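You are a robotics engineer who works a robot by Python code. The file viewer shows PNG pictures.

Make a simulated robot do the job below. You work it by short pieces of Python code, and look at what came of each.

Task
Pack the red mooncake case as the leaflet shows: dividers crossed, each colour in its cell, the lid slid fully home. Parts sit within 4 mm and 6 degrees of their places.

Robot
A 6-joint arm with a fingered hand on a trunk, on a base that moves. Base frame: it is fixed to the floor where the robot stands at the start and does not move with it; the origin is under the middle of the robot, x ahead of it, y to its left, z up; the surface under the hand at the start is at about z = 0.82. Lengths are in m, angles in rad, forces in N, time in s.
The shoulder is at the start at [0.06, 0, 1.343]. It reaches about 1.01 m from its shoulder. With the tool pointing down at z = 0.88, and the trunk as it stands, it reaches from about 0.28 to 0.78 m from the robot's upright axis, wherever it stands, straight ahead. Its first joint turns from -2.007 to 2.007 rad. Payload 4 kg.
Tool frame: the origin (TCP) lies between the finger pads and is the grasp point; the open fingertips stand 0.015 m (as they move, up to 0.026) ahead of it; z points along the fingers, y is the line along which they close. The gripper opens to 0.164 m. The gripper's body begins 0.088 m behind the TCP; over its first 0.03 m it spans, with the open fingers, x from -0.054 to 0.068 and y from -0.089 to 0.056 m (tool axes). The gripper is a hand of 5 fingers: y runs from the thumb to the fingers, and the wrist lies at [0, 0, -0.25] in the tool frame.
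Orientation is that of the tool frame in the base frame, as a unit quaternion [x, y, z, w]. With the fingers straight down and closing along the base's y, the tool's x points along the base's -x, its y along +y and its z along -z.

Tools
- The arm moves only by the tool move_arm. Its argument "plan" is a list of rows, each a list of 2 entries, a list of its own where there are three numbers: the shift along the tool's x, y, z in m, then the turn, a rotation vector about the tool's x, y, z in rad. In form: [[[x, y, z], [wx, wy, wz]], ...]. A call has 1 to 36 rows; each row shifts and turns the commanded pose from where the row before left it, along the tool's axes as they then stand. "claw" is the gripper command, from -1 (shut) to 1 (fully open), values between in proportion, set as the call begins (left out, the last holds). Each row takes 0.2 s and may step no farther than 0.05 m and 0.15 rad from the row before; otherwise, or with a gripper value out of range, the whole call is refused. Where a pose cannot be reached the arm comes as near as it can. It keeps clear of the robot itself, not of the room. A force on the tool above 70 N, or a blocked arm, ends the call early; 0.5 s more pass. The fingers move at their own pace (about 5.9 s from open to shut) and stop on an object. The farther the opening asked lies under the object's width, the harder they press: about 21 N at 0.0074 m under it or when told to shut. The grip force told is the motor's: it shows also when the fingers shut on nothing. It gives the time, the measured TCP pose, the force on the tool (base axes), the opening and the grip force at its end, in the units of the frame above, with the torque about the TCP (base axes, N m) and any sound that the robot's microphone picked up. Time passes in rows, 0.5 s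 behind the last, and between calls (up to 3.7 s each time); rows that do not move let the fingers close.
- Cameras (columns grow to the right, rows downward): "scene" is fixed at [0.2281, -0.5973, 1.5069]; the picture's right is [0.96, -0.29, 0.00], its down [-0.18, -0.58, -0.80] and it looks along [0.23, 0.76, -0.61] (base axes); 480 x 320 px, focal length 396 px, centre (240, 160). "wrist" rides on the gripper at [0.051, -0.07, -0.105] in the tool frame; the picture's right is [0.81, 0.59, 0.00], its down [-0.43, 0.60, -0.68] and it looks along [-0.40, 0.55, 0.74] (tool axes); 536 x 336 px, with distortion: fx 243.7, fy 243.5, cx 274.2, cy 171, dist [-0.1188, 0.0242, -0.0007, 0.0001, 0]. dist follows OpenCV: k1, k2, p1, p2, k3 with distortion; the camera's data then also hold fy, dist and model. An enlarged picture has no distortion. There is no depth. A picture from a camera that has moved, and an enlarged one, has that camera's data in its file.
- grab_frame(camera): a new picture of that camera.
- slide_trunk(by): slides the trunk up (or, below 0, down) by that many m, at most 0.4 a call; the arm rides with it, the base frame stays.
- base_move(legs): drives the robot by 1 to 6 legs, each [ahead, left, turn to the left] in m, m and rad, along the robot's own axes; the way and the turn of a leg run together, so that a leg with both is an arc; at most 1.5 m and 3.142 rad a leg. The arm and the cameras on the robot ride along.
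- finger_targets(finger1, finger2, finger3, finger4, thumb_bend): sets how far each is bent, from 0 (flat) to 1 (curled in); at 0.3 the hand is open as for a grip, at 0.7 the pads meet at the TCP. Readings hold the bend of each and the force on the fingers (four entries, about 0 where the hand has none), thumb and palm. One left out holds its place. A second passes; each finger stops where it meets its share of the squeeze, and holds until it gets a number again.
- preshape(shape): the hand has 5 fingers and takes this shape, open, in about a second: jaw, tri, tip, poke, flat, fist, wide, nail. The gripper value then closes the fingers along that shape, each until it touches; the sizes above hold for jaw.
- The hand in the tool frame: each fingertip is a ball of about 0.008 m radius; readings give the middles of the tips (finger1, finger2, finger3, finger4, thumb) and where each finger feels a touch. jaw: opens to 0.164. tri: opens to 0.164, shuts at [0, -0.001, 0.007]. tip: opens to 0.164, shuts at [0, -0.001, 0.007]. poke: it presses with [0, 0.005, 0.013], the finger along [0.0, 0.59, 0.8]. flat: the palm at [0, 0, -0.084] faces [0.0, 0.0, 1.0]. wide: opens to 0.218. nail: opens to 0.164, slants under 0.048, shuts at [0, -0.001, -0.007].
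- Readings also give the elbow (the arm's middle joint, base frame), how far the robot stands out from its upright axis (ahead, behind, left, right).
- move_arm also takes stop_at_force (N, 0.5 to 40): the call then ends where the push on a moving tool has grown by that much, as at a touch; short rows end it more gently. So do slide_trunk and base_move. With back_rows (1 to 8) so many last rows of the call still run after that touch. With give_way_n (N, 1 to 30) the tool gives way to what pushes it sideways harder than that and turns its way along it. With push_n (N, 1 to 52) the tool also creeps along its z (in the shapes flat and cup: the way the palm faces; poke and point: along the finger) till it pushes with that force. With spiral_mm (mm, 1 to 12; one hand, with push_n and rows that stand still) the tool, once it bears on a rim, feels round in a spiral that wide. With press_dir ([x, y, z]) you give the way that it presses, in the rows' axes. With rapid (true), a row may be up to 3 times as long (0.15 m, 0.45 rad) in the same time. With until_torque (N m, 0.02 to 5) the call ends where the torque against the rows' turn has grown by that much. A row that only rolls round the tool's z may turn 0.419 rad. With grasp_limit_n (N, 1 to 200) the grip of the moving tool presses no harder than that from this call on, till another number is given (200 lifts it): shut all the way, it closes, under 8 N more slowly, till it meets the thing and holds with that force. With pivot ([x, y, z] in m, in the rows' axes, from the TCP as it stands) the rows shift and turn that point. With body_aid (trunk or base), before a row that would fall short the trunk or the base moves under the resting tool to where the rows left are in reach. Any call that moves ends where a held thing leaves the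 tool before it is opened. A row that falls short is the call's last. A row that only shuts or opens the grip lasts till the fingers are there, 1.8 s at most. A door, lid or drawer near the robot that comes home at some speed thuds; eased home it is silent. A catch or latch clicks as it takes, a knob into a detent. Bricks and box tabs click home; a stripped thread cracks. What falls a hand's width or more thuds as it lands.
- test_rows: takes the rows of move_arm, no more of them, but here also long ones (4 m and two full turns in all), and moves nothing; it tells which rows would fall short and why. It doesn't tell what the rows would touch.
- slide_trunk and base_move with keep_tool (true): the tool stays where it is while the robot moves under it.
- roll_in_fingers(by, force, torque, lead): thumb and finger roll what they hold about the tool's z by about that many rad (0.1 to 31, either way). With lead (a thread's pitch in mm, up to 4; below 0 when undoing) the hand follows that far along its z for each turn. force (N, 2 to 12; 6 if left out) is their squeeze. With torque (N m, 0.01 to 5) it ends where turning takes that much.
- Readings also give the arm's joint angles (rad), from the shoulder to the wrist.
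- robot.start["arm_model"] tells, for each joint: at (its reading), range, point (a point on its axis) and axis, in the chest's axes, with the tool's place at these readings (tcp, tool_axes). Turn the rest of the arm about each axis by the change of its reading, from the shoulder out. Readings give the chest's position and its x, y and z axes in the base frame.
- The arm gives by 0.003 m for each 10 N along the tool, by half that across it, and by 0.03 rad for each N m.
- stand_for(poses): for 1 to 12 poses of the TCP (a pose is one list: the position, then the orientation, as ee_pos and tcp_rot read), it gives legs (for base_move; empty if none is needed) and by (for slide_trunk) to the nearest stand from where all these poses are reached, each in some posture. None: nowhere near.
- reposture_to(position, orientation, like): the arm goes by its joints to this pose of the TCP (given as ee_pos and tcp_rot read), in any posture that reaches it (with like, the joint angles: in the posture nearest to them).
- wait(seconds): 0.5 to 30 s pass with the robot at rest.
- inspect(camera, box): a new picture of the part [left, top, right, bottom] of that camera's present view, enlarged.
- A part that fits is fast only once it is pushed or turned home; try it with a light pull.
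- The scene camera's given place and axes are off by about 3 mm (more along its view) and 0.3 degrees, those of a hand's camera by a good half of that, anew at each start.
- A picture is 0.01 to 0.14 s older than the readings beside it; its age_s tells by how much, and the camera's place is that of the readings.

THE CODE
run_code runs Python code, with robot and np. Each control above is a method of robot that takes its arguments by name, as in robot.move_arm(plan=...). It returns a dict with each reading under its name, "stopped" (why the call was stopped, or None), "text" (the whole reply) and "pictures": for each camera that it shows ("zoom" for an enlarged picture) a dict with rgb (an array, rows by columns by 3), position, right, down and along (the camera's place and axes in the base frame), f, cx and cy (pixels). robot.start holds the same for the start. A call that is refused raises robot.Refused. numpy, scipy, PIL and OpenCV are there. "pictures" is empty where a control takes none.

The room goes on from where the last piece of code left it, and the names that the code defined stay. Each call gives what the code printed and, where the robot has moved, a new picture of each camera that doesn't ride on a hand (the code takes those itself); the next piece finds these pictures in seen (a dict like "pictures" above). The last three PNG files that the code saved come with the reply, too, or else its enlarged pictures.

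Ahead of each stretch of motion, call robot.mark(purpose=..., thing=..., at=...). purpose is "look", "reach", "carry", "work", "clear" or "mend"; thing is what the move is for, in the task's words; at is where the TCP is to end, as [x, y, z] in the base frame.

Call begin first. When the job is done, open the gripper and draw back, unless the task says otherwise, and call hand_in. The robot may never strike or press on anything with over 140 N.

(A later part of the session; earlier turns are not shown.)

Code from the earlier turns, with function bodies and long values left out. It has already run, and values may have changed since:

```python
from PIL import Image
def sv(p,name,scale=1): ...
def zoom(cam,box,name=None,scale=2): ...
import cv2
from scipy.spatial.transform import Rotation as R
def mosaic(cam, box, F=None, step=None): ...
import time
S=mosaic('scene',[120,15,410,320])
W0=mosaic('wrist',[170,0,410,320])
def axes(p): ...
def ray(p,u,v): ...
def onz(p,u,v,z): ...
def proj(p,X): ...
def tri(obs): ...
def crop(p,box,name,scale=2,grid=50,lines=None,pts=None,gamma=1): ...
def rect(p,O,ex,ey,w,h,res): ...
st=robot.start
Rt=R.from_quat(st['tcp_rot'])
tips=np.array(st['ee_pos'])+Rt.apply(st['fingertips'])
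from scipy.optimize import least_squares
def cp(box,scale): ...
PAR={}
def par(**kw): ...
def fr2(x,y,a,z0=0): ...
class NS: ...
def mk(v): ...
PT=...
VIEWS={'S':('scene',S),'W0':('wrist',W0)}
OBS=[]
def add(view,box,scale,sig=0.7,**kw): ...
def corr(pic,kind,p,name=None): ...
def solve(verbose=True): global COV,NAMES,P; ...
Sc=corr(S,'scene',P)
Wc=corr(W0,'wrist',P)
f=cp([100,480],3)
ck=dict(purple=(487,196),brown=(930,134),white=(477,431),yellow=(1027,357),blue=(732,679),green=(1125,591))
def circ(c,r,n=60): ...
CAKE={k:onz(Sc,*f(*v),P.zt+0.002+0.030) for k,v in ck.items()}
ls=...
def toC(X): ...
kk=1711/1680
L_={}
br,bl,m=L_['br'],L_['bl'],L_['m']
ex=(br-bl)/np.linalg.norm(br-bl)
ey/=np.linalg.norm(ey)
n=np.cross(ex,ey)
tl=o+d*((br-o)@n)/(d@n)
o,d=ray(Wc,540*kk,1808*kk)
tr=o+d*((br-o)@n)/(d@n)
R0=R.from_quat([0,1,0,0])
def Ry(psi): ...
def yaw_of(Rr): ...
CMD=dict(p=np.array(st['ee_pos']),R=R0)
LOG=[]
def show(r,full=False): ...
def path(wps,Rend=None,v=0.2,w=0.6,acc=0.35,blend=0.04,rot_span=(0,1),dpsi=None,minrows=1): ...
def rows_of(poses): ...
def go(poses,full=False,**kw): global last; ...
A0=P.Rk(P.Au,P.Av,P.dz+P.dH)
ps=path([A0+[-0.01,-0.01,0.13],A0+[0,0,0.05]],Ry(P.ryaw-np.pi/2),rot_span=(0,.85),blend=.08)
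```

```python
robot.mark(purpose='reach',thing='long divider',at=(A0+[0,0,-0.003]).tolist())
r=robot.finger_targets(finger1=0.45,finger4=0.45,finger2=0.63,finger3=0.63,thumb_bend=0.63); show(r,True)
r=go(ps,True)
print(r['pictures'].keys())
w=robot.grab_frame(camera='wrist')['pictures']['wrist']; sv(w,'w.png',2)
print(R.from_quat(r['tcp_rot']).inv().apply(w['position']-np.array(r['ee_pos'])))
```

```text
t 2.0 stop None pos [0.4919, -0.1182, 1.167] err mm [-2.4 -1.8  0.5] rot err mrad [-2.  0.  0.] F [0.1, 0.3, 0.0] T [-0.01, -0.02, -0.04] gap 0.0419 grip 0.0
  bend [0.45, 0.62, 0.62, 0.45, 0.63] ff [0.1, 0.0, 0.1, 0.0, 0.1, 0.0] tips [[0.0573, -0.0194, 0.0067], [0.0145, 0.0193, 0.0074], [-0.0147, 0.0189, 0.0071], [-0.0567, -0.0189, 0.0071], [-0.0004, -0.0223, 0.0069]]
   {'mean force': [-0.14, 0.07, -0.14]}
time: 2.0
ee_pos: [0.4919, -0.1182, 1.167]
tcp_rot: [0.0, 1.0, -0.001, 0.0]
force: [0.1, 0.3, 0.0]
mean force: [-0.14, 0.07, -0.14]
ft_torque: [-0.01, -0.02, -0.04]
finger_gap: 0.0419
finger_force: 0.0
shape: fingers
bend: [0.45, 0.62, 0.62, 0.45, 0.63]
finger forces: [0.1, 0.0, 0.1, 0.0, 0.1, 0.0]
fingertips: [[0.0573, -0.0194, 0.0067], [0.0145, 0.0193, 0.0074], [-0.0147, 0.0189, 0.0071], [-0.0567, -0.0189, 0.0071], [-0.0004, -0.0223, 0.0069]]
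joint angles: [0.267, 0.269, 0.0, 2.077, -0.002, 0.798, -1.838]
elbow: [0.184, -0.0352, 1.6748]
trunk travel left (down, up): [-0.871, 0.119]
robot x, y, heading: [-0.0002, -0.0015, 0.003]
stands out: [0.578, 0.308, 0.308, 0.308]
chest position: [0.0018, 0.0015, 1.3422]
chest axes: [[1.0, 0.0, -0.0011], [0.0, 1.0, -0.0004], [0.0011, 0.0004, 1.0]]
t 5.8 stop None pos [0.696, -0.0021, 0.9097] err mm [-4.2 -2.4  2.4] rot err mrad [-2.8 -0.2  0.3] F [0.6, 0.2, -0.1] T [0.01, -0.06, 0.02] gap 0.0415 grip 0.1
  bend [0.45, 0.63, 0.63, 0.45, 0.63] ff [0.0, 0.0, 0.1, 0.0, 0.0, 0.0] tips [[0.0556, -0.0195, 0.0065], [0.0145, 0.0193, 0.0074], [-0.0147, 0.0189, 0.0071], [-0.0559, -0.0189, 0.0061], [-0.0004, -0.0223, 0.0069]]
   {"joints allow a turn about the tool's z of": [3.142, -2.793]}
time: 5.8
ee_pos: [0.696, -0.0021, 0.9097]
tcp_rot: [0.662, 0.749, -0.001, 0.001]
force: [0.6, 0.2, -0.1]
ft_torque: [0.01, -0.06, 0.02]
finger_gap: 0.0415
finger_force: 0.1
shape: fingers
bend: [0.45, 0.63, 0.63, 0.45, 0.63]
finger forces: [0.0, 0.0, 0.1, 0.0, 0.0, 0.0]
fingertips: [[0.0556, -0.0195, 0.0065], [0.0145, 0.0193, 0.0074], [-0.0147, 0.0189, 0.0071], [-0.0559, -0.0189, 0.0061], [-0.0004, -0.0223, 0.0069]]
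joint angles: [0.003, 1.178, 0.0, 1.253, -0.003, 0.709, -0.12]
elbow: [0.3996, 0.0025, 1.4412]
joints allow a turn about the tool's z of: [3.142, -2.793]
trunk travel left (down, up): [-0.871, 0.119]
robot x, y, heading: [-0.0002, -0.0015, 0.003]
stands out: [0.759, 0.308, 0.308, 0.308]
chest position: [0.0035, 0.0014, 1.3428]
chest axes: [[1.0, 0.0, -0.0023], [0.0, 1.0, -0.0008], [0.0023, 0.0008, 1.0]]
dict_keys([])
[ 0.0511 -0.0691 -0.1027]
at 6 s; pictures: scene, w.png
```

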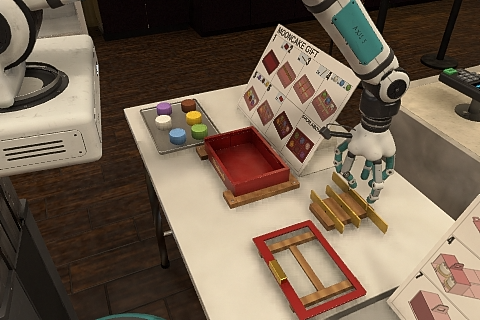

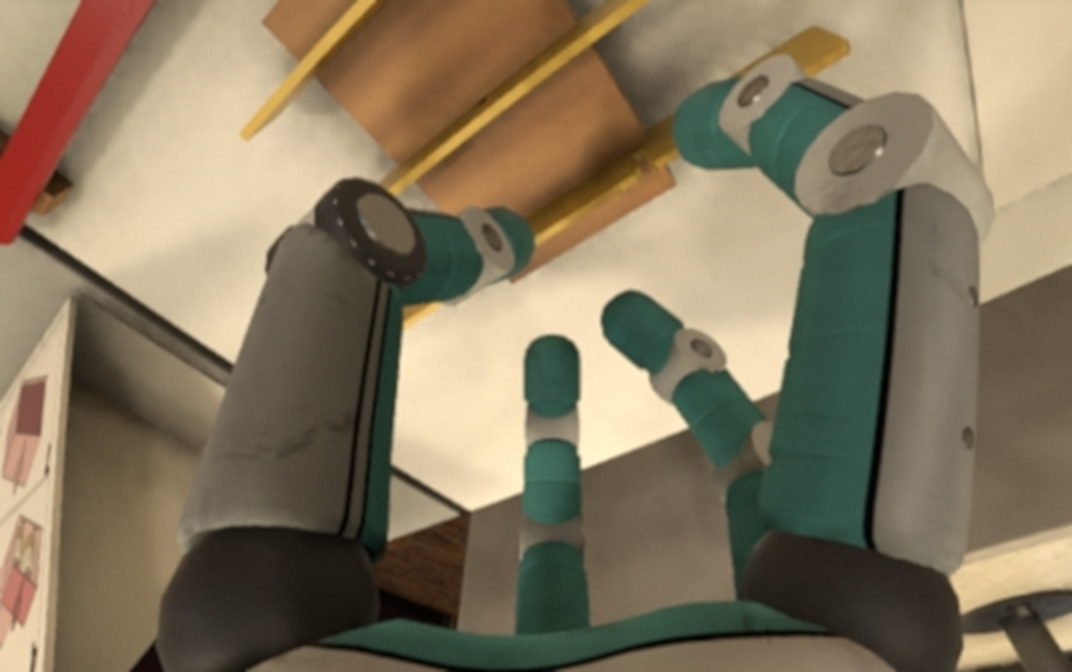

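```python
AM=st['arm_model']
def fk(r):
    p=np.array(AM['tcp']); Q=R.from_matrix(np.array(AM['tool_axes']).T)
    for i in range(6,-1,-1):
        ax=np.array(AM['axis'][i]); 
        if not ax.any(): continue
        Ri=R.from_rotvec(ax/np.linalg.norm(ax)*(r['joint angles'][i]-AM['at'][i])); o=np.array(AM['point'][i]); p=o+Ri.apply(p-o); Q=Ri*Q
    Cc=R.from_matrix(np.array(r['chest axes']).T)
    return np.array(r['chest position'])+Cc.apply(p),Cc*Q
for r_ in [st]+[l[1] for l in LOG]: print(r_['ee_pos'],fk(r_)[0])
for p_,Q,c in [(W0,R0,np.array(st['ee_pos'])),(w,CMD['R'],CMD['p'])]: print(Q.inv().apply(p_['position']-c),Q.inv().apply(axes(p_)).round(4).tolist())
W1=mosaic('wrist',[100,0,450,215]); S1=mosaic('scene',[228,20,400,240])
POSE={'W0':dict(p=np.array(st['ee_pos']),R=R0),'W1':dict(CMD)}
print(W1['rgb'].shape,S1['rgb'].shape)
crop(W1,[0,0,2300,1400],'c1.png',0.8,grid=0)
sv(S1,'c2.png')
Image.fromarray(rect(corr(S1,'scene',P),tl,ex,-ey,0.41,0.305,0.00025)).save('leaf.png')
```

```text
[0.4943, -0.1164, 1.1665] [ 0.4933 -0.1167  1.1671]
[0.4919, -0.1182, 1.167] [ 0.4911 -0.1174  1.1672]
[0.696, -0.0021, 0.9097] [ 0.6958 -0.0018  0.9104]
[ 0.052  -0.0677 -0.1047] [[0.8098, 0.5867, 0.0004], [-0.4321, 0.5968, -0.6761], [-0.3969, 0.5474, 0.7368]]
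[ 0.0495 -0.0736 -0.105 ] [[0.8073, 0.5901, 0.0021], [-0.4328, 0.5945, -0.6777], [-0.4012, 0.5462, 0.7354]]
(1792, 2864, 3) (1472, 1344, 3)
at 6 s; pictures: c1.png, c2.png, leaf.png
```

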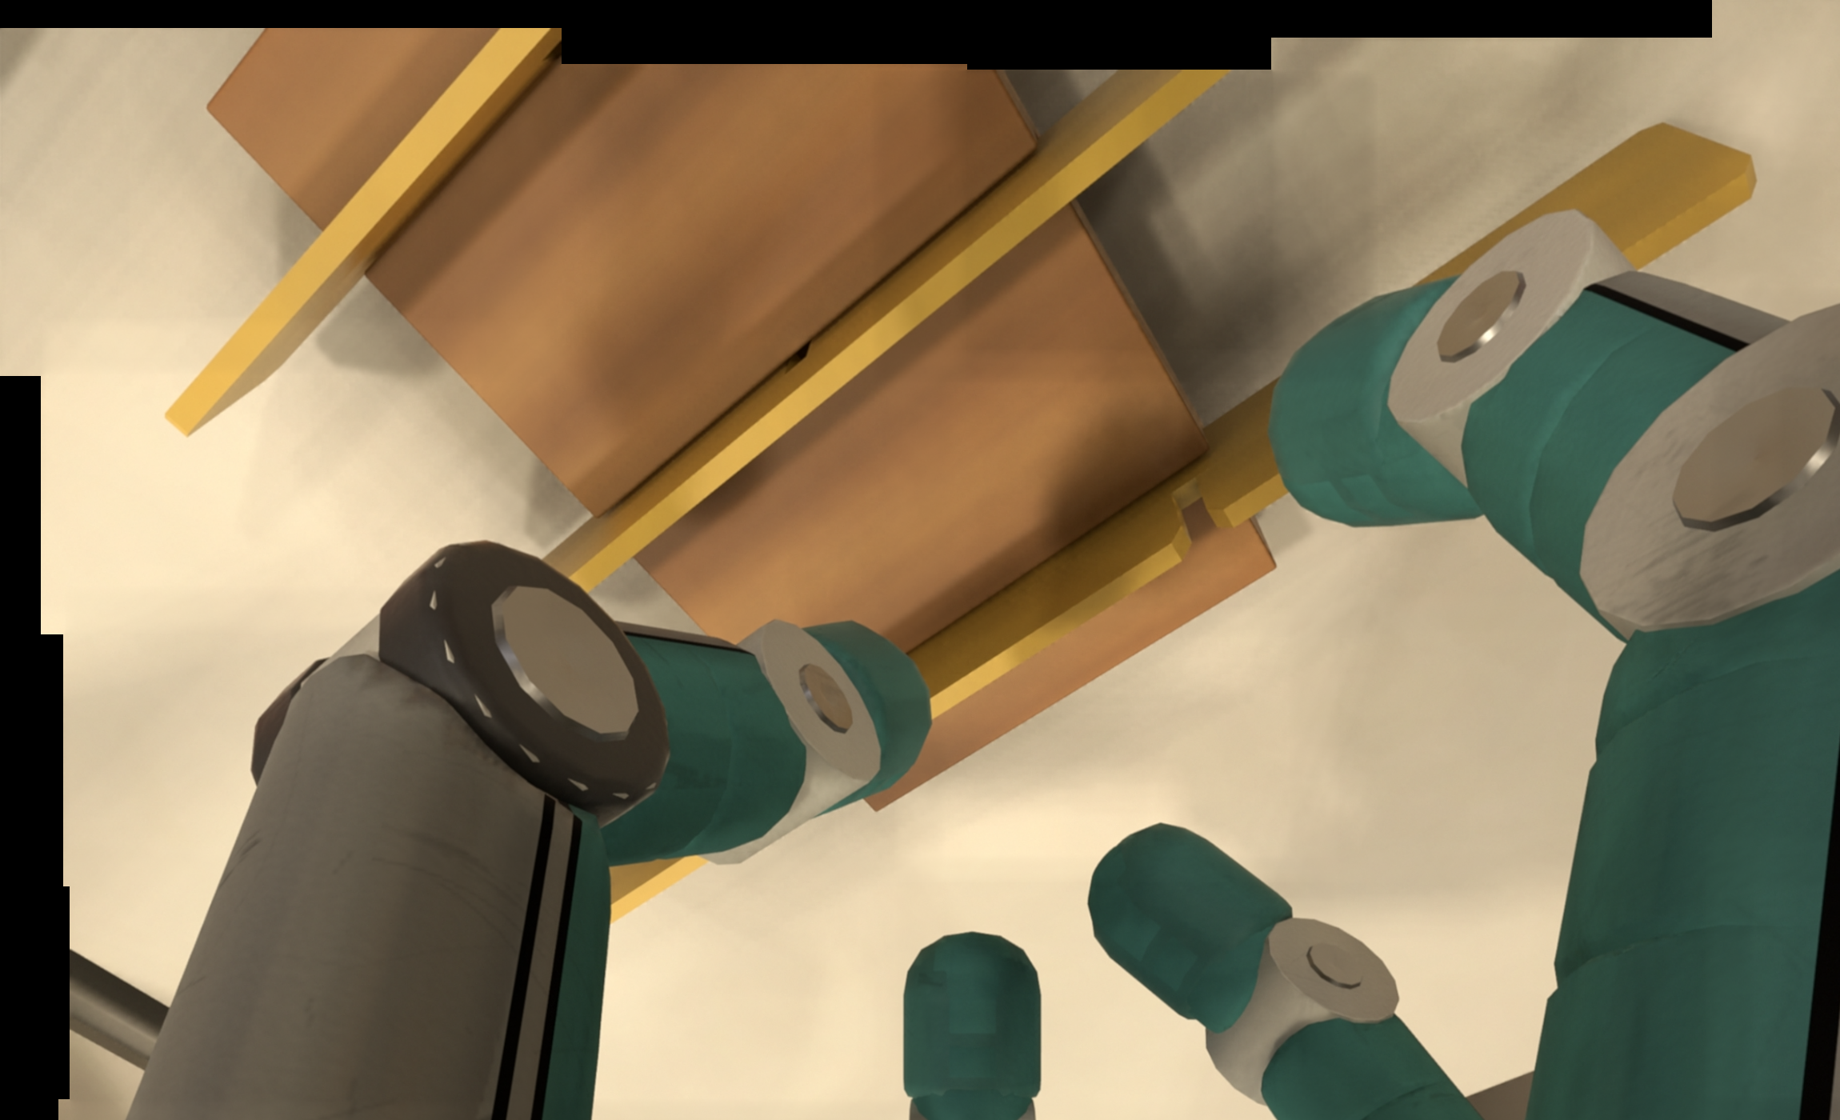

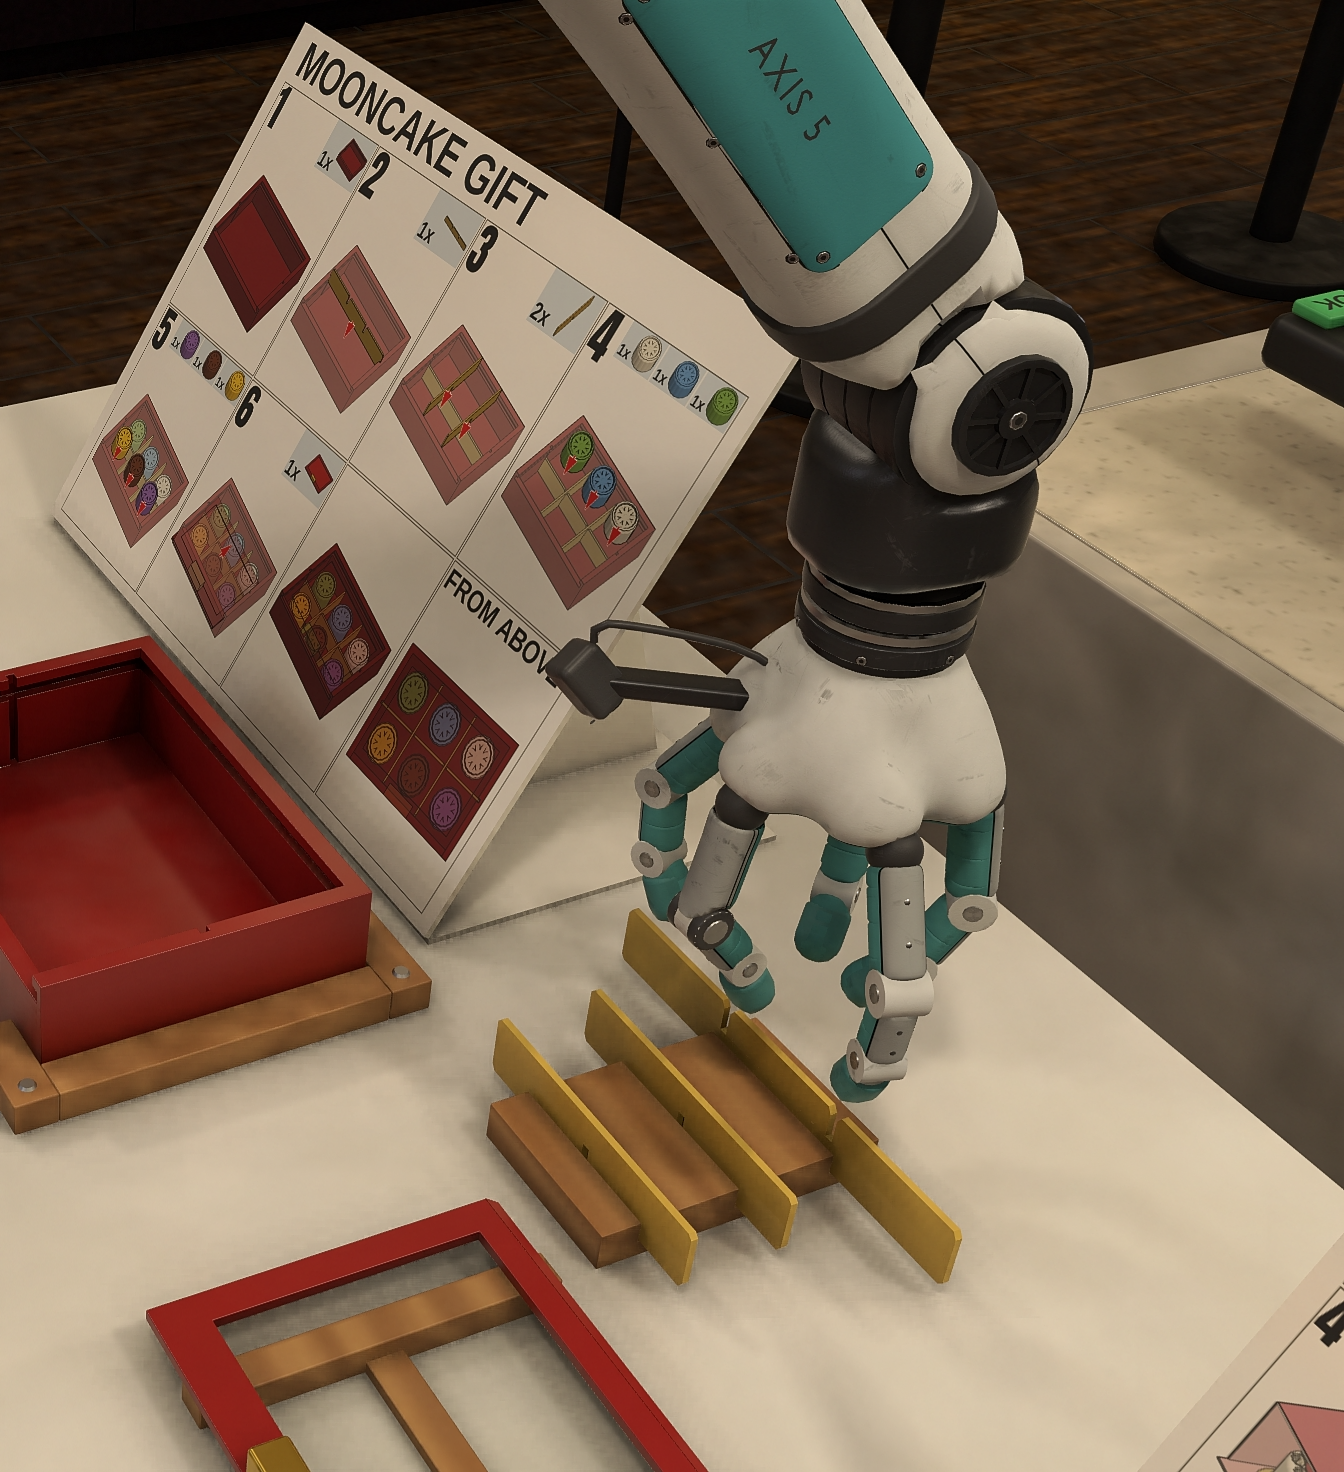

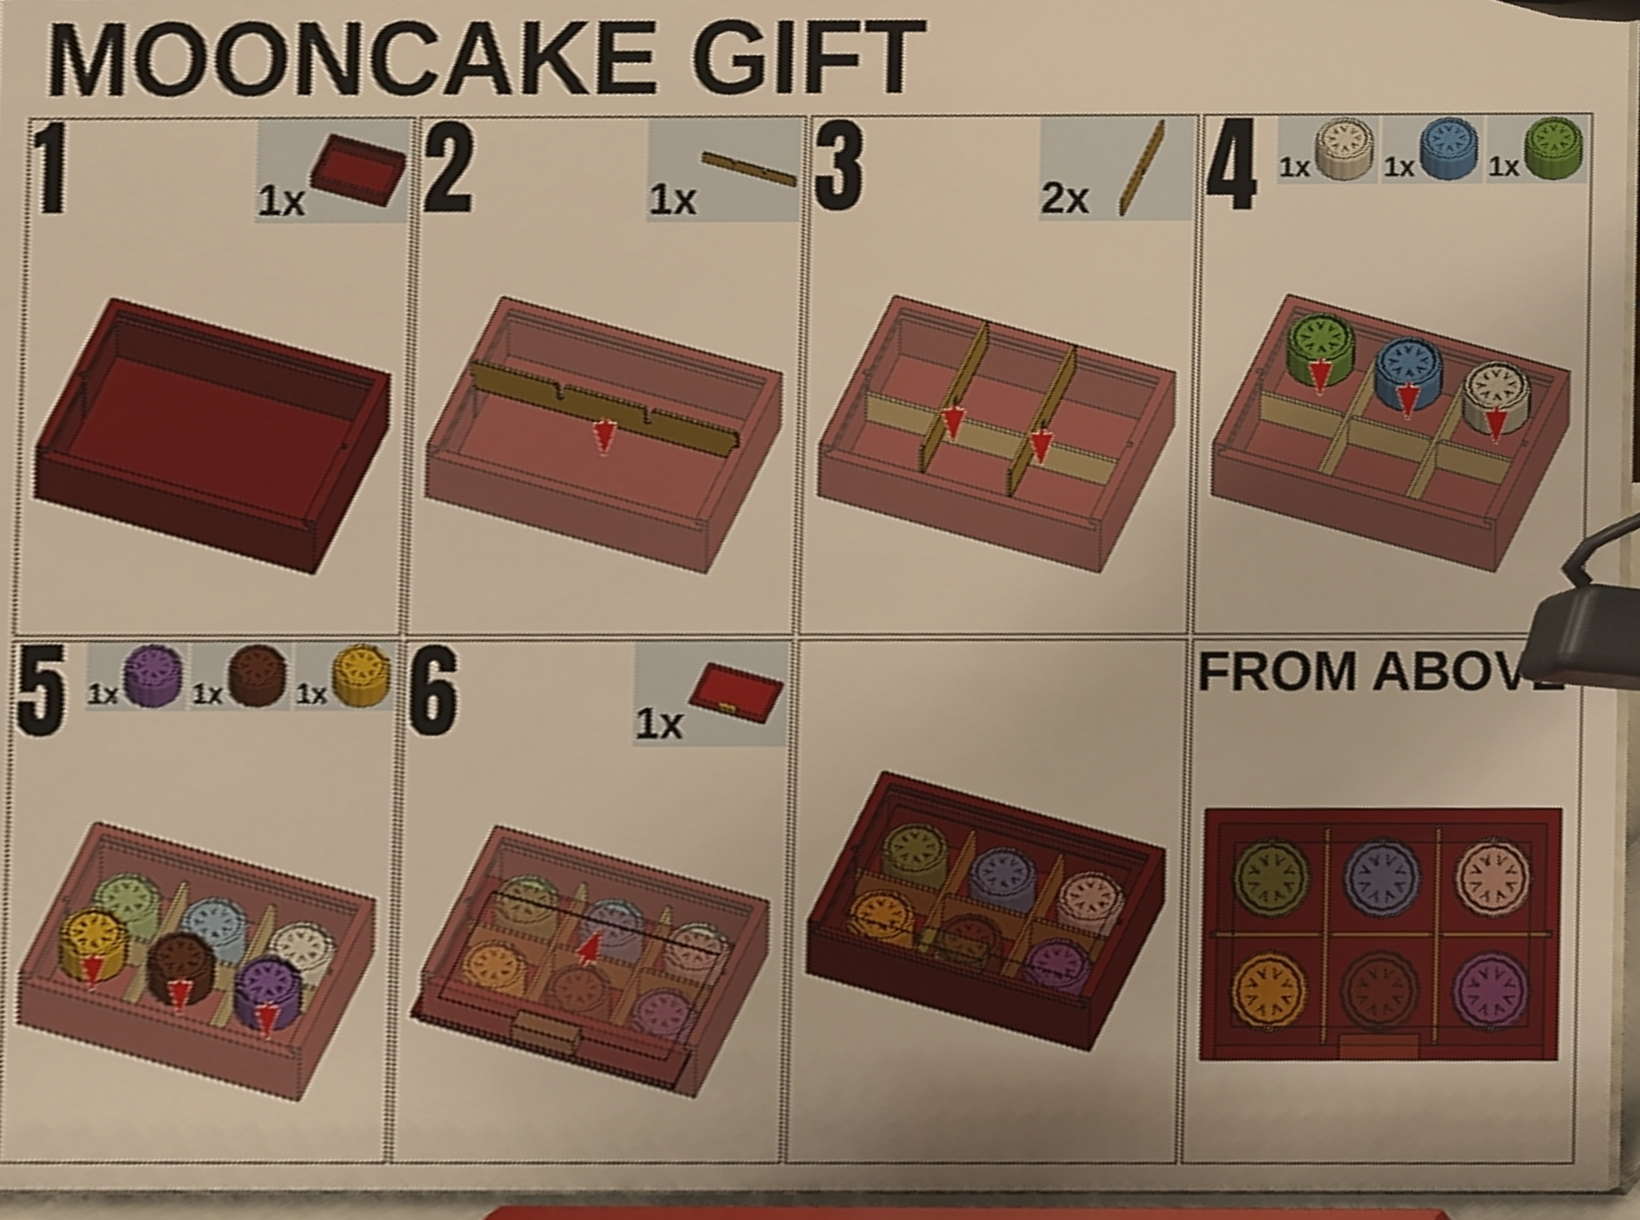

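```python
MAX=R0.inv().apply(axes(W0)); MPOS=np.array([0.051,-0.07,-0.105])
def meas(r):
    p2,Q2=fk(r); Q=R.from_quat(r['tcp_rot'])
    return 0.65*np.array(r['ee_pos'])+0.35*p2, R.from_rotvec(0.3*(Q2*Q.inv()).as_rotvec())*Q
def addview(name,pic,r,sp=0.0006,sr=0.0015):
    p_,Q=meas(r); POSE[name]=dict(p=p_,R=Q,M=Q.as_matrix(),r=r,cmd=dict(CMD))
    if pic is not None:
        o=dict(pic); A=Q.apply(MAX); o.update(position=p_+Q.apply(MPOS),right=A[0],down=A[1],along=A[2]); VIEWS[name]=('wrist',o)
    par(**{name+'_'+k:(0,sp) for k in 'xyz'},**{name+'_r'+k:(0,sr) for k in 'xyz'})
def toolf(p,name):
    g=lambda k:getattr(p,name+'_'+k,0.); b=POSE[name]; dR=R.from_rotvec([g('rx'),g('ry'),g('rz')]).as_matrix()
    M=dR@b['M']; o=b['p']+b['M']@MPOS+np.array([g('x'),g('y'),g('z')])-M@MPOS
    return o,M
_mk=mk
def mk(v):
    p=_mk(v); cache={}
    def T(name,x,y,z):
        if name not in cache: cache[name]=toolf(p,name)
        o,M=cache[name]; return o+M@np.array([x,y,z])
    p.T=T
    def FJ(name,i,rho,z,lat):
        a=FA[i]; return T(name,rho*np.cos(a)-lat*np.sin(a),rho*np.sin(a)+lat*np.cos(a),z)
    p.FJ=FJ
    return p
FA=np.radians([-18,54,126,198,270])
addview('W0',W0,st); addview('W1',W1,last); VIEWS['S1']=('scene',S1)
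add('W1',[0,0],0.8,sig=2,rFR=(206,106),rBL=(1277,567),rBR=(876,812),ALb=(1640,129),ALeb=(1664,122),ALet=(1751,156),ALt=(1746,172),ALt2=(1752,196),ALet2=(1757,180),NLlt=(1220,511),NLrt=(1171,543),NLrm=(1183,528),NLlb=(1192,478),NLrb=(1172,491),DRet=(165,417),DRet2=(188,436))
par(lat2=(.012,.002),lat3=(.0105,.002),latT=(.013,.002),latT3=(.011,.002),j2r_90=.08,j2z_90=-.04,j3r_90=.09,j3z_90=-.01,j2r_59=.07,j2z_59=-.04,j3r_59=.06,j3z_59=-.01,j2r_23=.05,j2z_23=-.04,j3r_23=.03,j3z_23=-.01)
def addj(view,tv,i,j,key,uv,sig=1.5):
    c=VIEWS[view][1]; b=POSE[tv]; cl=b['R'].inv().apply(c['position']-b['p']); s=np.sign(-cl[0]*np.sin(FA[i])+cl[1]*np.cos(FA[i]))
    lat={(2,0):'lat2',(3,0):'lat3',(2,1):'latT',(3,1):'latT3'}[(j,int(i==4))]
    dr=(np.hypot(*b['r']['fingertips'][i][:2])-key/1000)*(0.5 if j==2 else 0.85)
    nm=f'J{tv}{i}{j}{view}'; PT[nm]=f"FJ('{tv}',{i},j{j}r_{key}+{dr},j{j}z_{key},{s}*{lat})"; OBS.append((view,nm,uv,sig))
f=cp([830,380],2.2)
for i,a,b in [(3,(1480,308),(1525,546)),(0,(360,488),(255,768)),(1,(220,114),(133,317))]:
    addj('S','W0',i,2,90,f(*a)); addj('S','W0',i,3,90,f(*b))
addj('S','W0',4,2,90,f(1038,608),2.5); addj('S','W0',4,3,90,f(1061,922),2.5)
addj('S1','W1',4,2,23,(710,931),2); addj('S1','W1',4,3,23,(750,970),2); addj('S1','W1',0,2,59,(651,788)); addj('S1','W1',0,3,59,(645,859)); addj('S1','W1',2,2,23,(973,914)); addj('S1','W1',3,2,59,(876,992)); addj('S1','W1',3,3,59,(855,1061))
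f=cp([0,0],.8)
addj('W1','W1',4,2,23,f(570,660),12); addj('W1','W1',4,3,23,f(828,696),8); addj('W1','W1',0,3,59,f(1479,314),8); addj('W1','W1',0,2,59,f(1755,457),12); addj('W1','W1',1,3,23,f(1336,964),6)
OBS[:]=[o for o in OBS if not o[1].startswith('tip')]
solve()
print(P.Rk(P.Au,P.Av,P.dz+P.dH),toolf(P,'W1')[0],CMD['p'])
```

```text
sx=-3.9(1.3) sy=0.3(2.0) sz=4.5(2.4) srx=2.3(1.0) sry=-4.1(1.6) srz=-0.8(1.4) wx=-1.3(0.4) wy=1.4(1.5) wz=2.3(1.7) wrx=-2.7(1.4) wry=-1.3(1.7) wrz=1.1(1.6) zt=824.3(2.4) cx=483.4(0.9) cy=223.5(1.2) cyaw=120.6(2.1) cD=75.9(0.2) cL=110.3(0.4) cH=55.4(0.5) cw=8.7(0.1) cf=6.3(0.5) cfw=43.6(0.6) kx=96.8(0.3) ky=131.3(0.4) kh=14.8(0.2) ky2=81.3(0.3) kx2=77.8(0.3) ksx=87.1(0.3) ksy=121.9(0.5) ksh=16.3(0.3) kox=0.3(0.2) koy=0.6(0.5) koa=0.2(1.0) sw=2.2(0.1) sd=3.4(0.5) lx=502.2(0.6) ly=-134.9(0.6) lyaw=108.5(2.0) lz=18.0(0.4) lD=71.5(0.2) lL=105.5(0.3) lw1=51.3(0.2) lw2=60.4(0.2) lwL=91.8(0.3) lc=4.0(1000.0) lc2=4.0(1000.0) lt=4.7(0.4) rx=655.2(0.6) ry=-5.5(0.6) ryaw=121.0(2.2) rD=64.5(0.2) rL=39.6(0.1) rH=17.3(0.3) fr=1.0(2.0) fz=0.0(1.0) dT=1.4(0.1) dH=27.5(0.2) dC=2.1(0.1) dz=7.9(0.3) dLL=104.8(0.3) dLS=66.5(0.2) dN=34.3(0.1) dNw=1.7(0.1) dNc=2.2(0.1) dNz=13.5(0.3) Au=44.5(0.2) Av=-0.2(0.1) Aa=0.8(1.5) At=5.7(5.9) Bu=0.1(0.2) Bv=0.1(0.2) Ba=0.7(2.1) Bt=4.3(9.1) Du=-44.8(0.2) Dv=-0.0(0.1) Da=0.2(1.9) Dt=3.5(8.2) hu=-63.6(0.2) hv=0.3(0.2) hD=7.4(0.1) hL=24.4(0.2) hH=15.3(0.4) W0_x=-0.1(0.5) W0_y=-0.2(0.5) W0_z=-0.1(0.5) W0_rx=0.0(1.2) W0_ry=0.1(1.2) W0_rz=-0.1(1.1) W1_x=0.2(0.5) W1_y=0.2(0.5) W1_z=0.1(0.5) W1_rx=-0.9(1.4) W1_ry=-0.2(1.4) W1_rz=0.2(1.1) lat2=8.7(0.3) lat3=8.4(0.4) latT=9.2(0.6) latT3=8.5(0.5) j2r_90=74.5(0.3) j2z_90=-49.0(2.3) j3r_90=86.4(0.3) j3z_90=-17.4(2.3) j2r_59=72.9(0.4) j2z_59=-49.1(2.3) j3r_59=70.4(0.4) j3z_59=-15.2(2.3)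 j2r_23=54.6(0.5) j2z_23=-41.1(2.3) j3r_23=34.4(0.6) j3z_23=-14.8(2.4)
rms 0.7524920602316778 [('S', 'NRrm', [-1.0, -2.6]), ('S1', 'JW142S1', [5.7, 1.3]), ('W1', 'JW113W1', [-26.4, 21.8])]
[ 0.6994 -0.0003  0.8597] [ 0.6961 -0.0019  0.9101] [0.7002 0.0003 0.9073]
at 6 s; pictures: none, as the robot has not moved
```

```python
def sync(name=None):
    CMD['p']=toolf(P,name)[0] if name else meas(last)[0]
def ft(**kw):
    global last
    last=robot.finger_targets(**kw); show(last); return last
sync('W1')
A0=P.Rk(P.Au+0.001,P.Av,P.dz+P.dH+0.0003)
r=go(path([A0+[0,0,0.02],A0],Ry(P.ryaw-np.pi/2),v=0.06,acc=0.15,blend=0.01))
if not r['stopped'] and abs(r['force'][2])<3:
    r=ft(finger2=0.72,finger3=0.72,thumb_bend=0.72); print(r['text'])
w=robot.grab_frame(camera='wrist')['pictures']['wrist']; sv(w,'w.png',2)
z=zoom('scene',[305,165,405,240],'z.png')
```

```text
t 7.5 stop None pos [0.7026, 0.0019, 0.8581] err mm [ 2.2  2.  -1.9] rot err mrad [-2.8 -0.2  2.2] F [-0.4, -0.6, -0.2] T [-0.03, 0.03, -0.03] gap 0.0415 grip 0.0
  bend [0.45, 0.63, 0.63, 0.45, 0.63] ff [0.1, 0.0, 0.1, 0.0, 0.0, 0.0] tips [[0.0556, -0.0195, 0.0065], [0.0145, 0.0193, 0.0074], [-0.0147, 0.0189, 0.0071], [-0.0559, -0.0189, 0.0061], [-0.0004, -0.0223, 0.0069]]
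   {"joints allow a turn about the tool's z of": [3.142, -2.793]}
t 8.8 stop None pos [0.7026, 0.0018, 0.8585] err mm [ 2.2  1.9 -1.5] rot err mrad [-2.8 -0.2  2.2] F [-0.3, 0.4, 0.9] T [-0.01, 0.03, 0.03] gap 0.0427 grip 6.6
  bend [0.45, 0.68, 0.68, 0.45, 0.73] ff [0.0, 3.9, 4.0, 0.0, 6.1, 0.1] tips [[0.0556, -0.0195, 0.0065], [0.0067, 0.0088, 0.0079], [-0.0077, 0.0094, 0.0082], [-0.0559, -0.0189, 0.0061], [0.0, -0.0058, 0.0057]]
   {'mean force': [-0.21, -0.2, -0.2], 'touch': [None, [0.0055, 0.0043, 0.0062], [-0.0057, 0.0043, 0.0071], None, [0.0, -0.0006, 0.0076]]}
time: 8.8
ee_pos: [0.7026, 0.0018, 0.8585]
tcp_rot: [0.662, 0.749, -0.001, 0.001]
force: [-0.3, 0.4, 0.9]
mean force: [-0.21, -0.2, -0.2]
ft_torque: [-0.01, 0.03, 0.03]
finger_gap: 0.0427
finger_force: 6.6
shape: fingers
bend: [0.45, 0.68, 0.68, 0.45, 0.73]
finger forces: [0.0, 3.9, 4.0, 0.0, 6.1, 0.1]
fingertips: [[0.0556, -0.0195, 0.0065], [0.0067, 0.0088, 0.0079], [-0.0077, 0.0094, 0.0082], [-0.0559, -0.0189, 0.0061], [0.0, -0.0058, 0.0057]]
touch: [-, [0.0055, 0.0043, 0.0062], [-0.0057, 0.0043, 0.0071], -, [0.0, -0.0006, 0.0076]]
joint angles: [0.0, 1.311, 0.0, 1.136, -0.003, 0.691, -0.117]
elbow: [0.4131, 0.0016, 1.3973]
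trunk travel left (down, up): [-0.871, 0.119]
robot x, y, heading: [-0.0002, -0.0015, 0.003]
stands out: [0.759, 0.308, 0.308, 0.308]
chest position: [0.0036, 0.0015, 1.3428]
chest axes: [[1.0, 0.0, -0.0023], [0.0, 1.0, -0.0009], [0.0023, 0.0009, 1.0]]
at 9 s; pictures: scene, w.png, z.png
```

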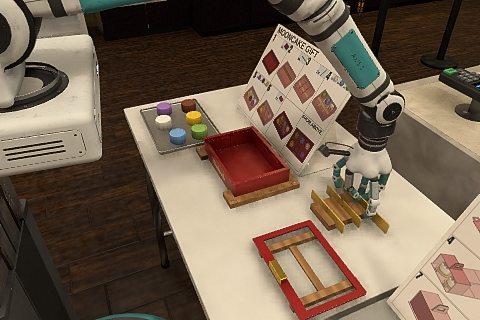

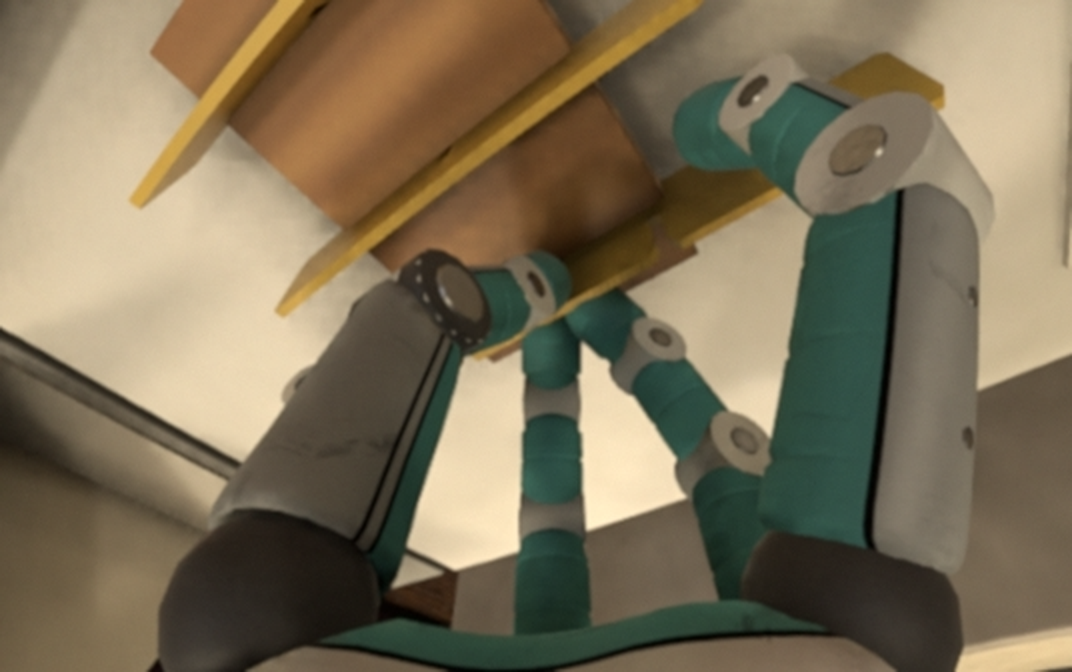

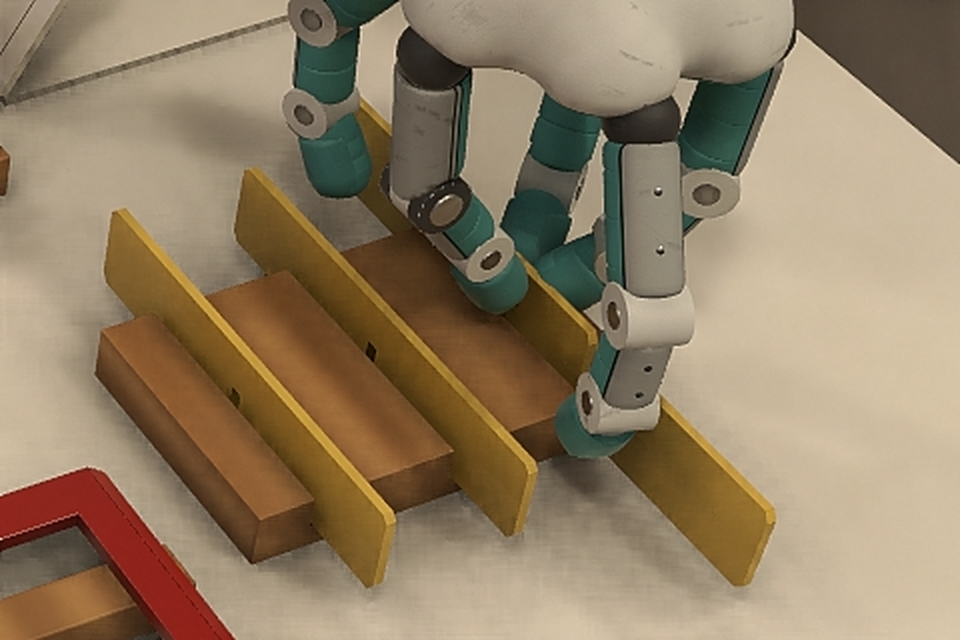

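```python
from scipy.ndimage import map_coordinates, gaussian_filter1d
LOBS=[]  # (view, exprA, exprB, t, n, c, sig)
_cc={}
def ev(e,env):
    e=PT.get(e,e)
    if e not in _cc: _cc[e]=compile(e,'e','eval')
    return eval(_cc[e],env)
def envof(p): return dict(p.__dict__,np=np,fr2=fr2,R=R)
def curP():
    global P
    P=mk({k:getattr(P,k,PAR[k][0]) for k in PAR}); return P
def solve(show_=None,free=None,views=None):
    global P,SD
    curP(); base={k:getattr(P,k) for k in PAR}
    names=[k for k in PAR if free is None or any(k==f_ or (f_.endswith('_') and k.startswith(f_)) for f_ in free)]
    x0=np.array([PAR[k][0] for k in names],float); sg=np.array([PAR[k][1] for k in names])
    O=[o for o in OBS if views is None or o[0] in views]; LO=[o for o in LOBS if views is None or o[0] in views]
    vs={o[0] for o in O+LO}
    def res(x):
        p=mk({**base,**dict(zip(names,x))}); env=envof(p); memo={}
        def X(e):
            if e not in memo: memo[e]=ev(e,env)
            return memo[e]
        cams={k:corr(VIEWS[k][1],VIEWS[k][0],p,k) for k in vs}
        AX={k:np.array([c['right'],c['down'],c['along']]) for k,c in cams.items()}
        out=[]
        for vw,k,uv,s in O:
            c=cams[vw]; q=AX[vw]@(X(k)-c['position'])
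            out+=[(c['cx']+c['f']*q[0]/q[2]-uv[0])/s,(c['cy']+c['f']*q[1]/q[2]-uv[1])/s]
        for vw,a,b,t,n,c0,s in LO:
            c=cams[vw]; q=AX[vw]@(X(a)*(1-t)+X(b)*t-c['position'])
            out.append((n[0]*(c['cx']+c['f']*q[0]/q[2])+n[1]*(c['cy']+c['f']*q[1]/q[2])-c0)/s)
        return np.r_[out,(x-x0)/sg]
    so=least_squares(res,np.array([base[k] for k in names],float),x_scale=1e-3,loss='soft_l1',f_scale=2.0,max_nfev=40,ftol=1e-5)
    P=mk({**base,**dict(zip(names,so.x))}); SD=dict(zip(names,np.sqrt(np.diag(np.linalg.inv(so.jac.T@so.jac)))))
    rr=so.fun[:2*len(O)].reshape(-1,2); rl=so.fun[2*len(O):2*len(O)+len(LO)]
    if show_ is not False:
        print(' '.join('%s=%.1f(%.1f)'%(k,getattr(P,k)*1000,SD[k]*1000) for k in names if show_ is None or any(k==f_ or (f_.endswith('_') and k.startswith(f_)) for f_ in show_)))
        print('rms',np.round(rr.std(),2) if len(O) else '',np.round(rl.std(),2) if len(LO) else '',len(LO),[(o[0],o[1],np.round(r_*o[3],1).tolist()) for o,r_ in zip(O,rr) if np.abs(r_).max()>4],[(o[0],o[1],o[2],round(r_*o[6],1)) for o,r_ in zip(LO,rl) if abs(r_)>4])
def cam(v): return corr(VIEWS[v][1],VIEWS[v][0],curP(),v)
def finger_pts(r_):
    # planar joints (rho,z) for a tip radius r_
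    rr=[0.008,0.023,0.059,0.09,0.119]
    j3=(np.interp(r_,rr,[.0195,.0344,.0704,.0864,.107]),np.interp(r_,rr,[-.0148,-.0148,-.015,-.0174,-.033]))
    B=np.array([0.045,-0.0885]); l1,l2=0.0485,0.0338
    d=np.array(j3)-B; D=np.linalg.norm(d); a=(l1*l1-l2*l2+D*D)/(2*D); h=np.sqrt(max(l1*l1-a*a,0)); j2=B+a*d/D+h*np.array([d[1],-d[0]])/D
    return [B,j2,np.array(j3),np.array([r_,np.interp(r_,rr,[.007]*4+[-.012])])]
def hand_spheres(tv):
    o,M=toolf(P,tv); out=[]
    for i,t in enumerate(POSE[tv]['r']['fingertips']):
        J=finger_pts(np.hypot(t[0],t[1]))
        for a,b in zip(J[:-1],J[1:]):
            for s in np.linspace(0,1,8):
                q=a+(b-a)*s; out.append((o+M@[q[0]*np.cos(FA[i]),q[0]*np.sin(FA[i]),q[1]],0.0135))
    return out,[(o+M@[0,0,z_],r_) for z_,r_ in [(-.11,.06),(-.14,.05),(-.18,.045),(-.22,.055),(-.26,.06)]]+[(o+M@np.array([.06,-.083,-.135])*s+M@[0,0,-.135]*(1-s),.022) for s in [.6,.8,1,1.15]]
def boxes(extra=()):
    e=envof(P); out=[]
    for fn,lo,hi in [('C','-cD,cL-cw,0','cD,cL,cH'),('C','-cD,-cL,0','cD,-cL+cw,cH'),('C','cD-cw,-cL,0','cD,cL,cH'),('C','-cD,-cL,0','-cD+cw,cL,cfw'),('Rk','-rD,-rL,0','rD,rL,rH'),('K','-kx,-ky,0','kx,-cL,kh'),('K','-kx,cL,0','kx,ky,kh'),('K','cD,-ky,0','kx,ky,kh')]+list(STATIC.values())+list(extra):
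        lo=np.array(eval(lo,e),float); hi=np.array(eval(hi,e),float); F_=lambda q:eval(fn+('(' if '(' not in fn else ',')+'%r,%r,%r)'%tuple(map(float,q)),e)
        o=F_([0,0,0]); M=np.array([F_(q)-o for q in np.eye(3)]); out.append((o,M,lo+3e-4,hi-3e-4))
    return out
STATIC={n_:('Rk',f'{n_}u-dT,-{L},dz',f'{n_}u+dT,{L},dz+dH') for n_,L in [('A','dLL'),('B','dLS'),('D','dLS')]}
def visible(c,X,sph,bx):
    o=c['position']; d=X-o; L=np.linalg.norm(d,axis=1); u=d/L[:,None]; ok=np.ones(len(X),bool)
    for q,r_ in sph:
        t=np.clip(u@(q-o),0,L); ok&=np.linalg.norm(o+u*t[:,None]-q,axis=1)>r_
    for bo,M,lo,hi in bx:
        o2=M@(o-bo); u2=u@M.T+1e-12; t1=(lo-o2)/u2; t2=(hi-o2)/u2; tn=np.minimum(t1,t2).max(1); tf=np.maximum(t1,t2).min(1)
        ok&=~((tn<tf)&(tn<L)&(tf>0))
    return ok
def match(view,tv,edges,rng,extra=(),sig=None,thr=2.0,sphx=()):
    c=cam(view); img=c['rgb'].astype(np.float32); H,W=img.shape[:2]
    s1,s2=hand_spheres(tv); sph=s1+(s2 if VIEWS[view][0]=='scene' else [])+list(sphx); bx=boxes(extra)
    LOBS[:]=[o for o in LOBS if not(o[0]==view and (o[1],o[2]) in edges)]; env=envof(P); DBG[view]=[]
    for a,b in edges:
        A,B=ev(a,env),ev(b,env); ts=np.linspace(0.02,0.98,max(12,int(np.linalg.norm(B-A)/0.001))); X=A+(B-A)*ts[:,None]
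        front=(X-c['position'])@c['along']>0.02
        q=proj(c,X); ok=front&visible(c,X,sph,bx)&(q[:,0]>rng+3)&(q[:,0]<W-rng-3)&(q[:,1]>rng+3)&(q[:,1]<H-rng-3)
        if ok.sum()<5: continue
        q=q[ok]; ts=ts[ok]; d=q[-1]-q[0]
        if np.linalg.norm(d)<10: continue
        d/=np.linalg.norm(d); n=np.array([-d[1],d[0]]); ss=np.arange(-rng-2,rng+2.01,0.5)
        prof=0
        for k_ in (-2,-1,0,1,2):
            pp=q[:,None,:]+ss[None,:,None]*n+k_*d
            prof=prof+cv2.remap(img,pp[...,0].astype(np.float32),pp[...,1].astype(np.float32),cv2.INTER_LINEAR)/5
        g=np.linalg.norm(gaussian_filter1d(prof,2,axis=1,order=1),axis=2)*2; g[prof.sum(2).min(1)<1]=0
        gw=g*np.exp(-.5*(ss/(0.8*rng))**2); pk=np.zeros_like(g,bool); pk[:,4:-4]=(g[:,4:-4]>=g[:,3:-5])&(g[:,4:-4]>g[:,5:-3])
        j=(gw*pk).argmax(1); i=np.arange(len(j)); good=(g[i,j]>thr)&pk[i,j]
        if good.sum()<max(5,.4*len(j)): continue
        i,j=i[good],j[good]; off=ss[j]+0.5*.5*(g[i,j-1]-g[i,j+1])/(g[i,j-1]-2*g[i,j]+g[i,j+1]-1e-9); al=(q[i]-q[0])@d
        best=None; rs=np.random.RandomState(0)
        for _ in range(80):
            k1,k2=rs.choice(len(i),2,replace=False)
            if abs(al[k1]-al[k2])<3: continue
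            m_=(off[k1]-off[k2])/(al[k1]-al[k2]); inl=np.abs(off-off[k1]-m_*(al-al[k1]))<0.8
            if best is None or inl.sum()>best.sum(): best=inl
        if best is None or best.sum()<max(5,.45*len(q)): continue
        pts=q[i][best]+off[best,None]*n; mu=pts.mean(0); nn=np.linalg.svd(pts-mu)[2][1]; tt=ts[i][best]
        s_=(sig or (0.6 if VIEWS[view][0]=='scene' else 1.2))*(1 if best.sum()>20 else 1.6)
        for t in np.percentile(tt,[10,90]): LOBS.append((view,a,b,t,nn,nn@mu,s_))
        DBG[view].append(pts)
DBG={}
def overlay(view,edges,name,box=None,scale=1,gamma=1):
    c=cam(view); env=envof(P); H,W=c['rgb'].shape[:2]; ls=[]
    for a,b in edges:
        A,B=ev(a,env),ev(b,env); X=A+(B-A)*np.linspace(0,1,10)[:,None]; X=X[(X-c['position'])@c['along']>0.02]
        if len(X)>1: ls.append(X)
    c=dict(c); im=c['rgb'].copy()
    for pts in DBG.get(view,[]):
        for q in pts[::3]: cv2.circle(im,(int(round(q[0])),int(round(q[1]))),1 if scale>=1 else 2,(0,0,255),-1)
    c['rgb']=im; crop(c,box or [0,0,W,H],name,scale,grid=0,lines=ls,gamma=gamma)
def Ediv(n_): return [(n_+'Lt',n_+'Rt'),(n_+'Lt2',n_+'Rt2'),(n_+'Lb',n_+'Rb'),(n_+'Leb',n_+'Let'),(n_+'Reb',n_+'Ret')]
Erack=[('rFL','rFR'),('rFR','rBR'),('rBR','rBL'),('rBL','rFL')]
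W2=mosaic('wrist',[60,0,490,200]); addview('W2',W2,last,sp=0.003,sr=0.003)
E=Erack+Ediv('B')+Ediv('D')
overlay('W2',E+Ediv('A'),'c1.png',scale=0.5)
```

```text
at 9 s; pictures: c1.png
```

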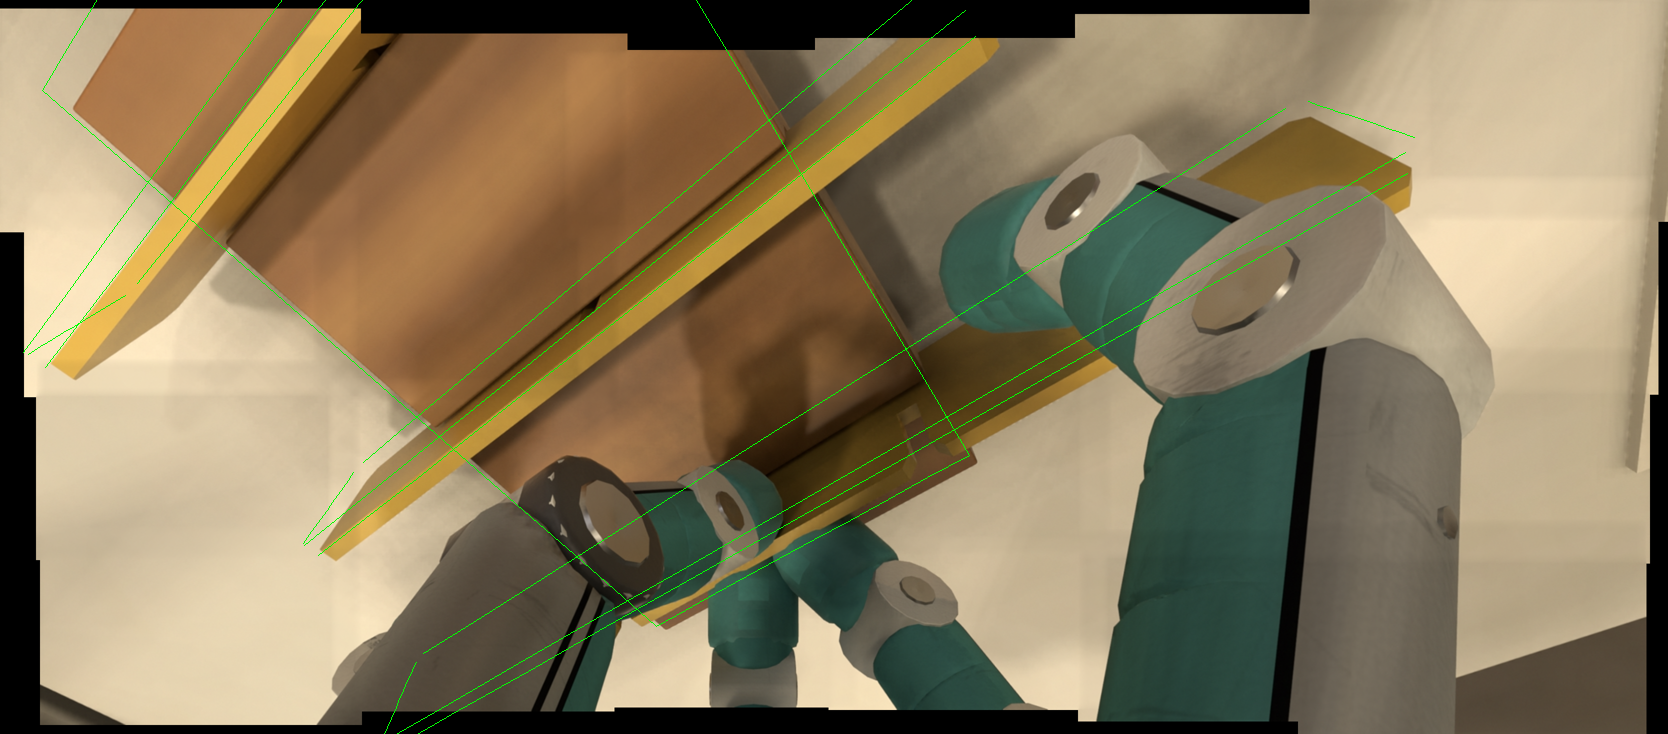

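```python
add('W2',[0,0],0.5,sig=4,rFR=(73,108),rBL=(977,461),rBR=(667,630),DRet=(51,363),DRet2=(75,380),BRet=(320,549))
for v in ['W0','W1']: par(**{v+'_'+k:(0,.0015) for k in 'xyz'})
solve(['W2_'],free=['W2_'],views=['W2'])
match('W2','W2',E,12); match('W1','W1',E+Ediv('A'),8)
t=time.time(); solve(['W0_','W1_','W2_','sx','sy','sz','wx','wy','wz','zt','cx','cy','cyaw','rx','ry','ryaw','dT','dH','dLL','dLS','cL','cD']); print(time.time()-t)
for v in ['W0','W1','W2']: print(v,toolf(P,v)[0],POSE[v]['r']['ee_pos'],fk(POSE[v]['r'])[0])
print('cmd step',np.array([0.7004,-0.0001,0.86])-np.array([0.6961,-0.0019,0.9101]),'seen',toolf(P,'W2')[0]-toolf(P,'W1')[0])
for v,pic in [('W0',W0),('W1',W1),('W2',W2)]: print('cam-derived',pic['position']-POSE[v]['R'].apply(MPOS))
S2=mosaic('scene',[300,165,400,240]); VIEWS['S2']=('scene',S2)
overlay('S2',E+Ediv('A'),'c2.png',scale=1.5)
overlay('W2',E+Ediv('A'),'c1.png',scale=0.5)
```

```text
W2_x=-2.6(0.5) W2_y=-0.8(0.5) W2_z=0.9(0.4) W2_rx=0.4(2.8) W2_ry=1.1(2.7) W2_rz=-0.6(2.2)
rms 0.71  0 [] []
sx=-4.0(1.9) sy=0.4(2.1) sz=3.1(4.0) wx=-1.1(0.4) wy=1.3(1.6) wz=2.2(1.8) zt=823.7(2.8) cx=483.5(1.4) cy=223.9(1.9) cyaw=120.9(2.2) cD=76.0(0.4) cL=110.5(0.6) rx=655.8(1.1) ry=-5.4(1.1) ryaw=121.9(2.3) dT=1.5(0.0) dH=27.6(0.2) dLL=105.0(0.5) dLS=66.6(0.3) W0_x=0.0(1.1) W0_y=-0.6(1.1) W0_z=0.1(1.2) W0_rx=0.4(1.2) W0_ry=-0.0(1.2) W0_rz=0.1(1.1) W1_x=1.0(1.2) W1_y=0.5(1.1) W1_z=-0.1(1.1) W1_rx=-1.0(1.4) W1_ry=0.2(1.3) W1_rz=-0.3(1.1) W2_x=-2.2(1.2) W2_y=-0.4(1.1) W2_z=0.5(1.3) W2_rx=-1.0(2.2) W2_ry=0.2(1.7) W2_rz=0.9(1.2)
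rms 0.77 0.28 42 [('W1', 'JW113W1', [-29.7, 21.5])] []
1.2141704559326172
W0 [ 0.494  -0.117   1.1668] [0.4943, -0.1164, 1.1665] [ 0.4933 -0.1167  1.1671]
W1 [ 0.6969 -0.0016  0.9099] [0.696, -0.0021, 0.9097] [ 0.6958 -0.0018  0.9104]
W2 [0.7002 0.0008 0.8594] [0.7026, 0.0018, 0.8585] [0.7019 0.0002 0.8597]
cmd step [ 0.0043  0.0018 -0.0501] seen [ 0.0033  0.0024 -0.0505]
cam-derived [ 0.4933 -0.1141  1.1662]
cam-derived [ 0.6968 -0.002   0.9074]
cam-derived [0.7013 0.0014 0.8575]
at 9 s; pictures: c2.png, c1.png
```

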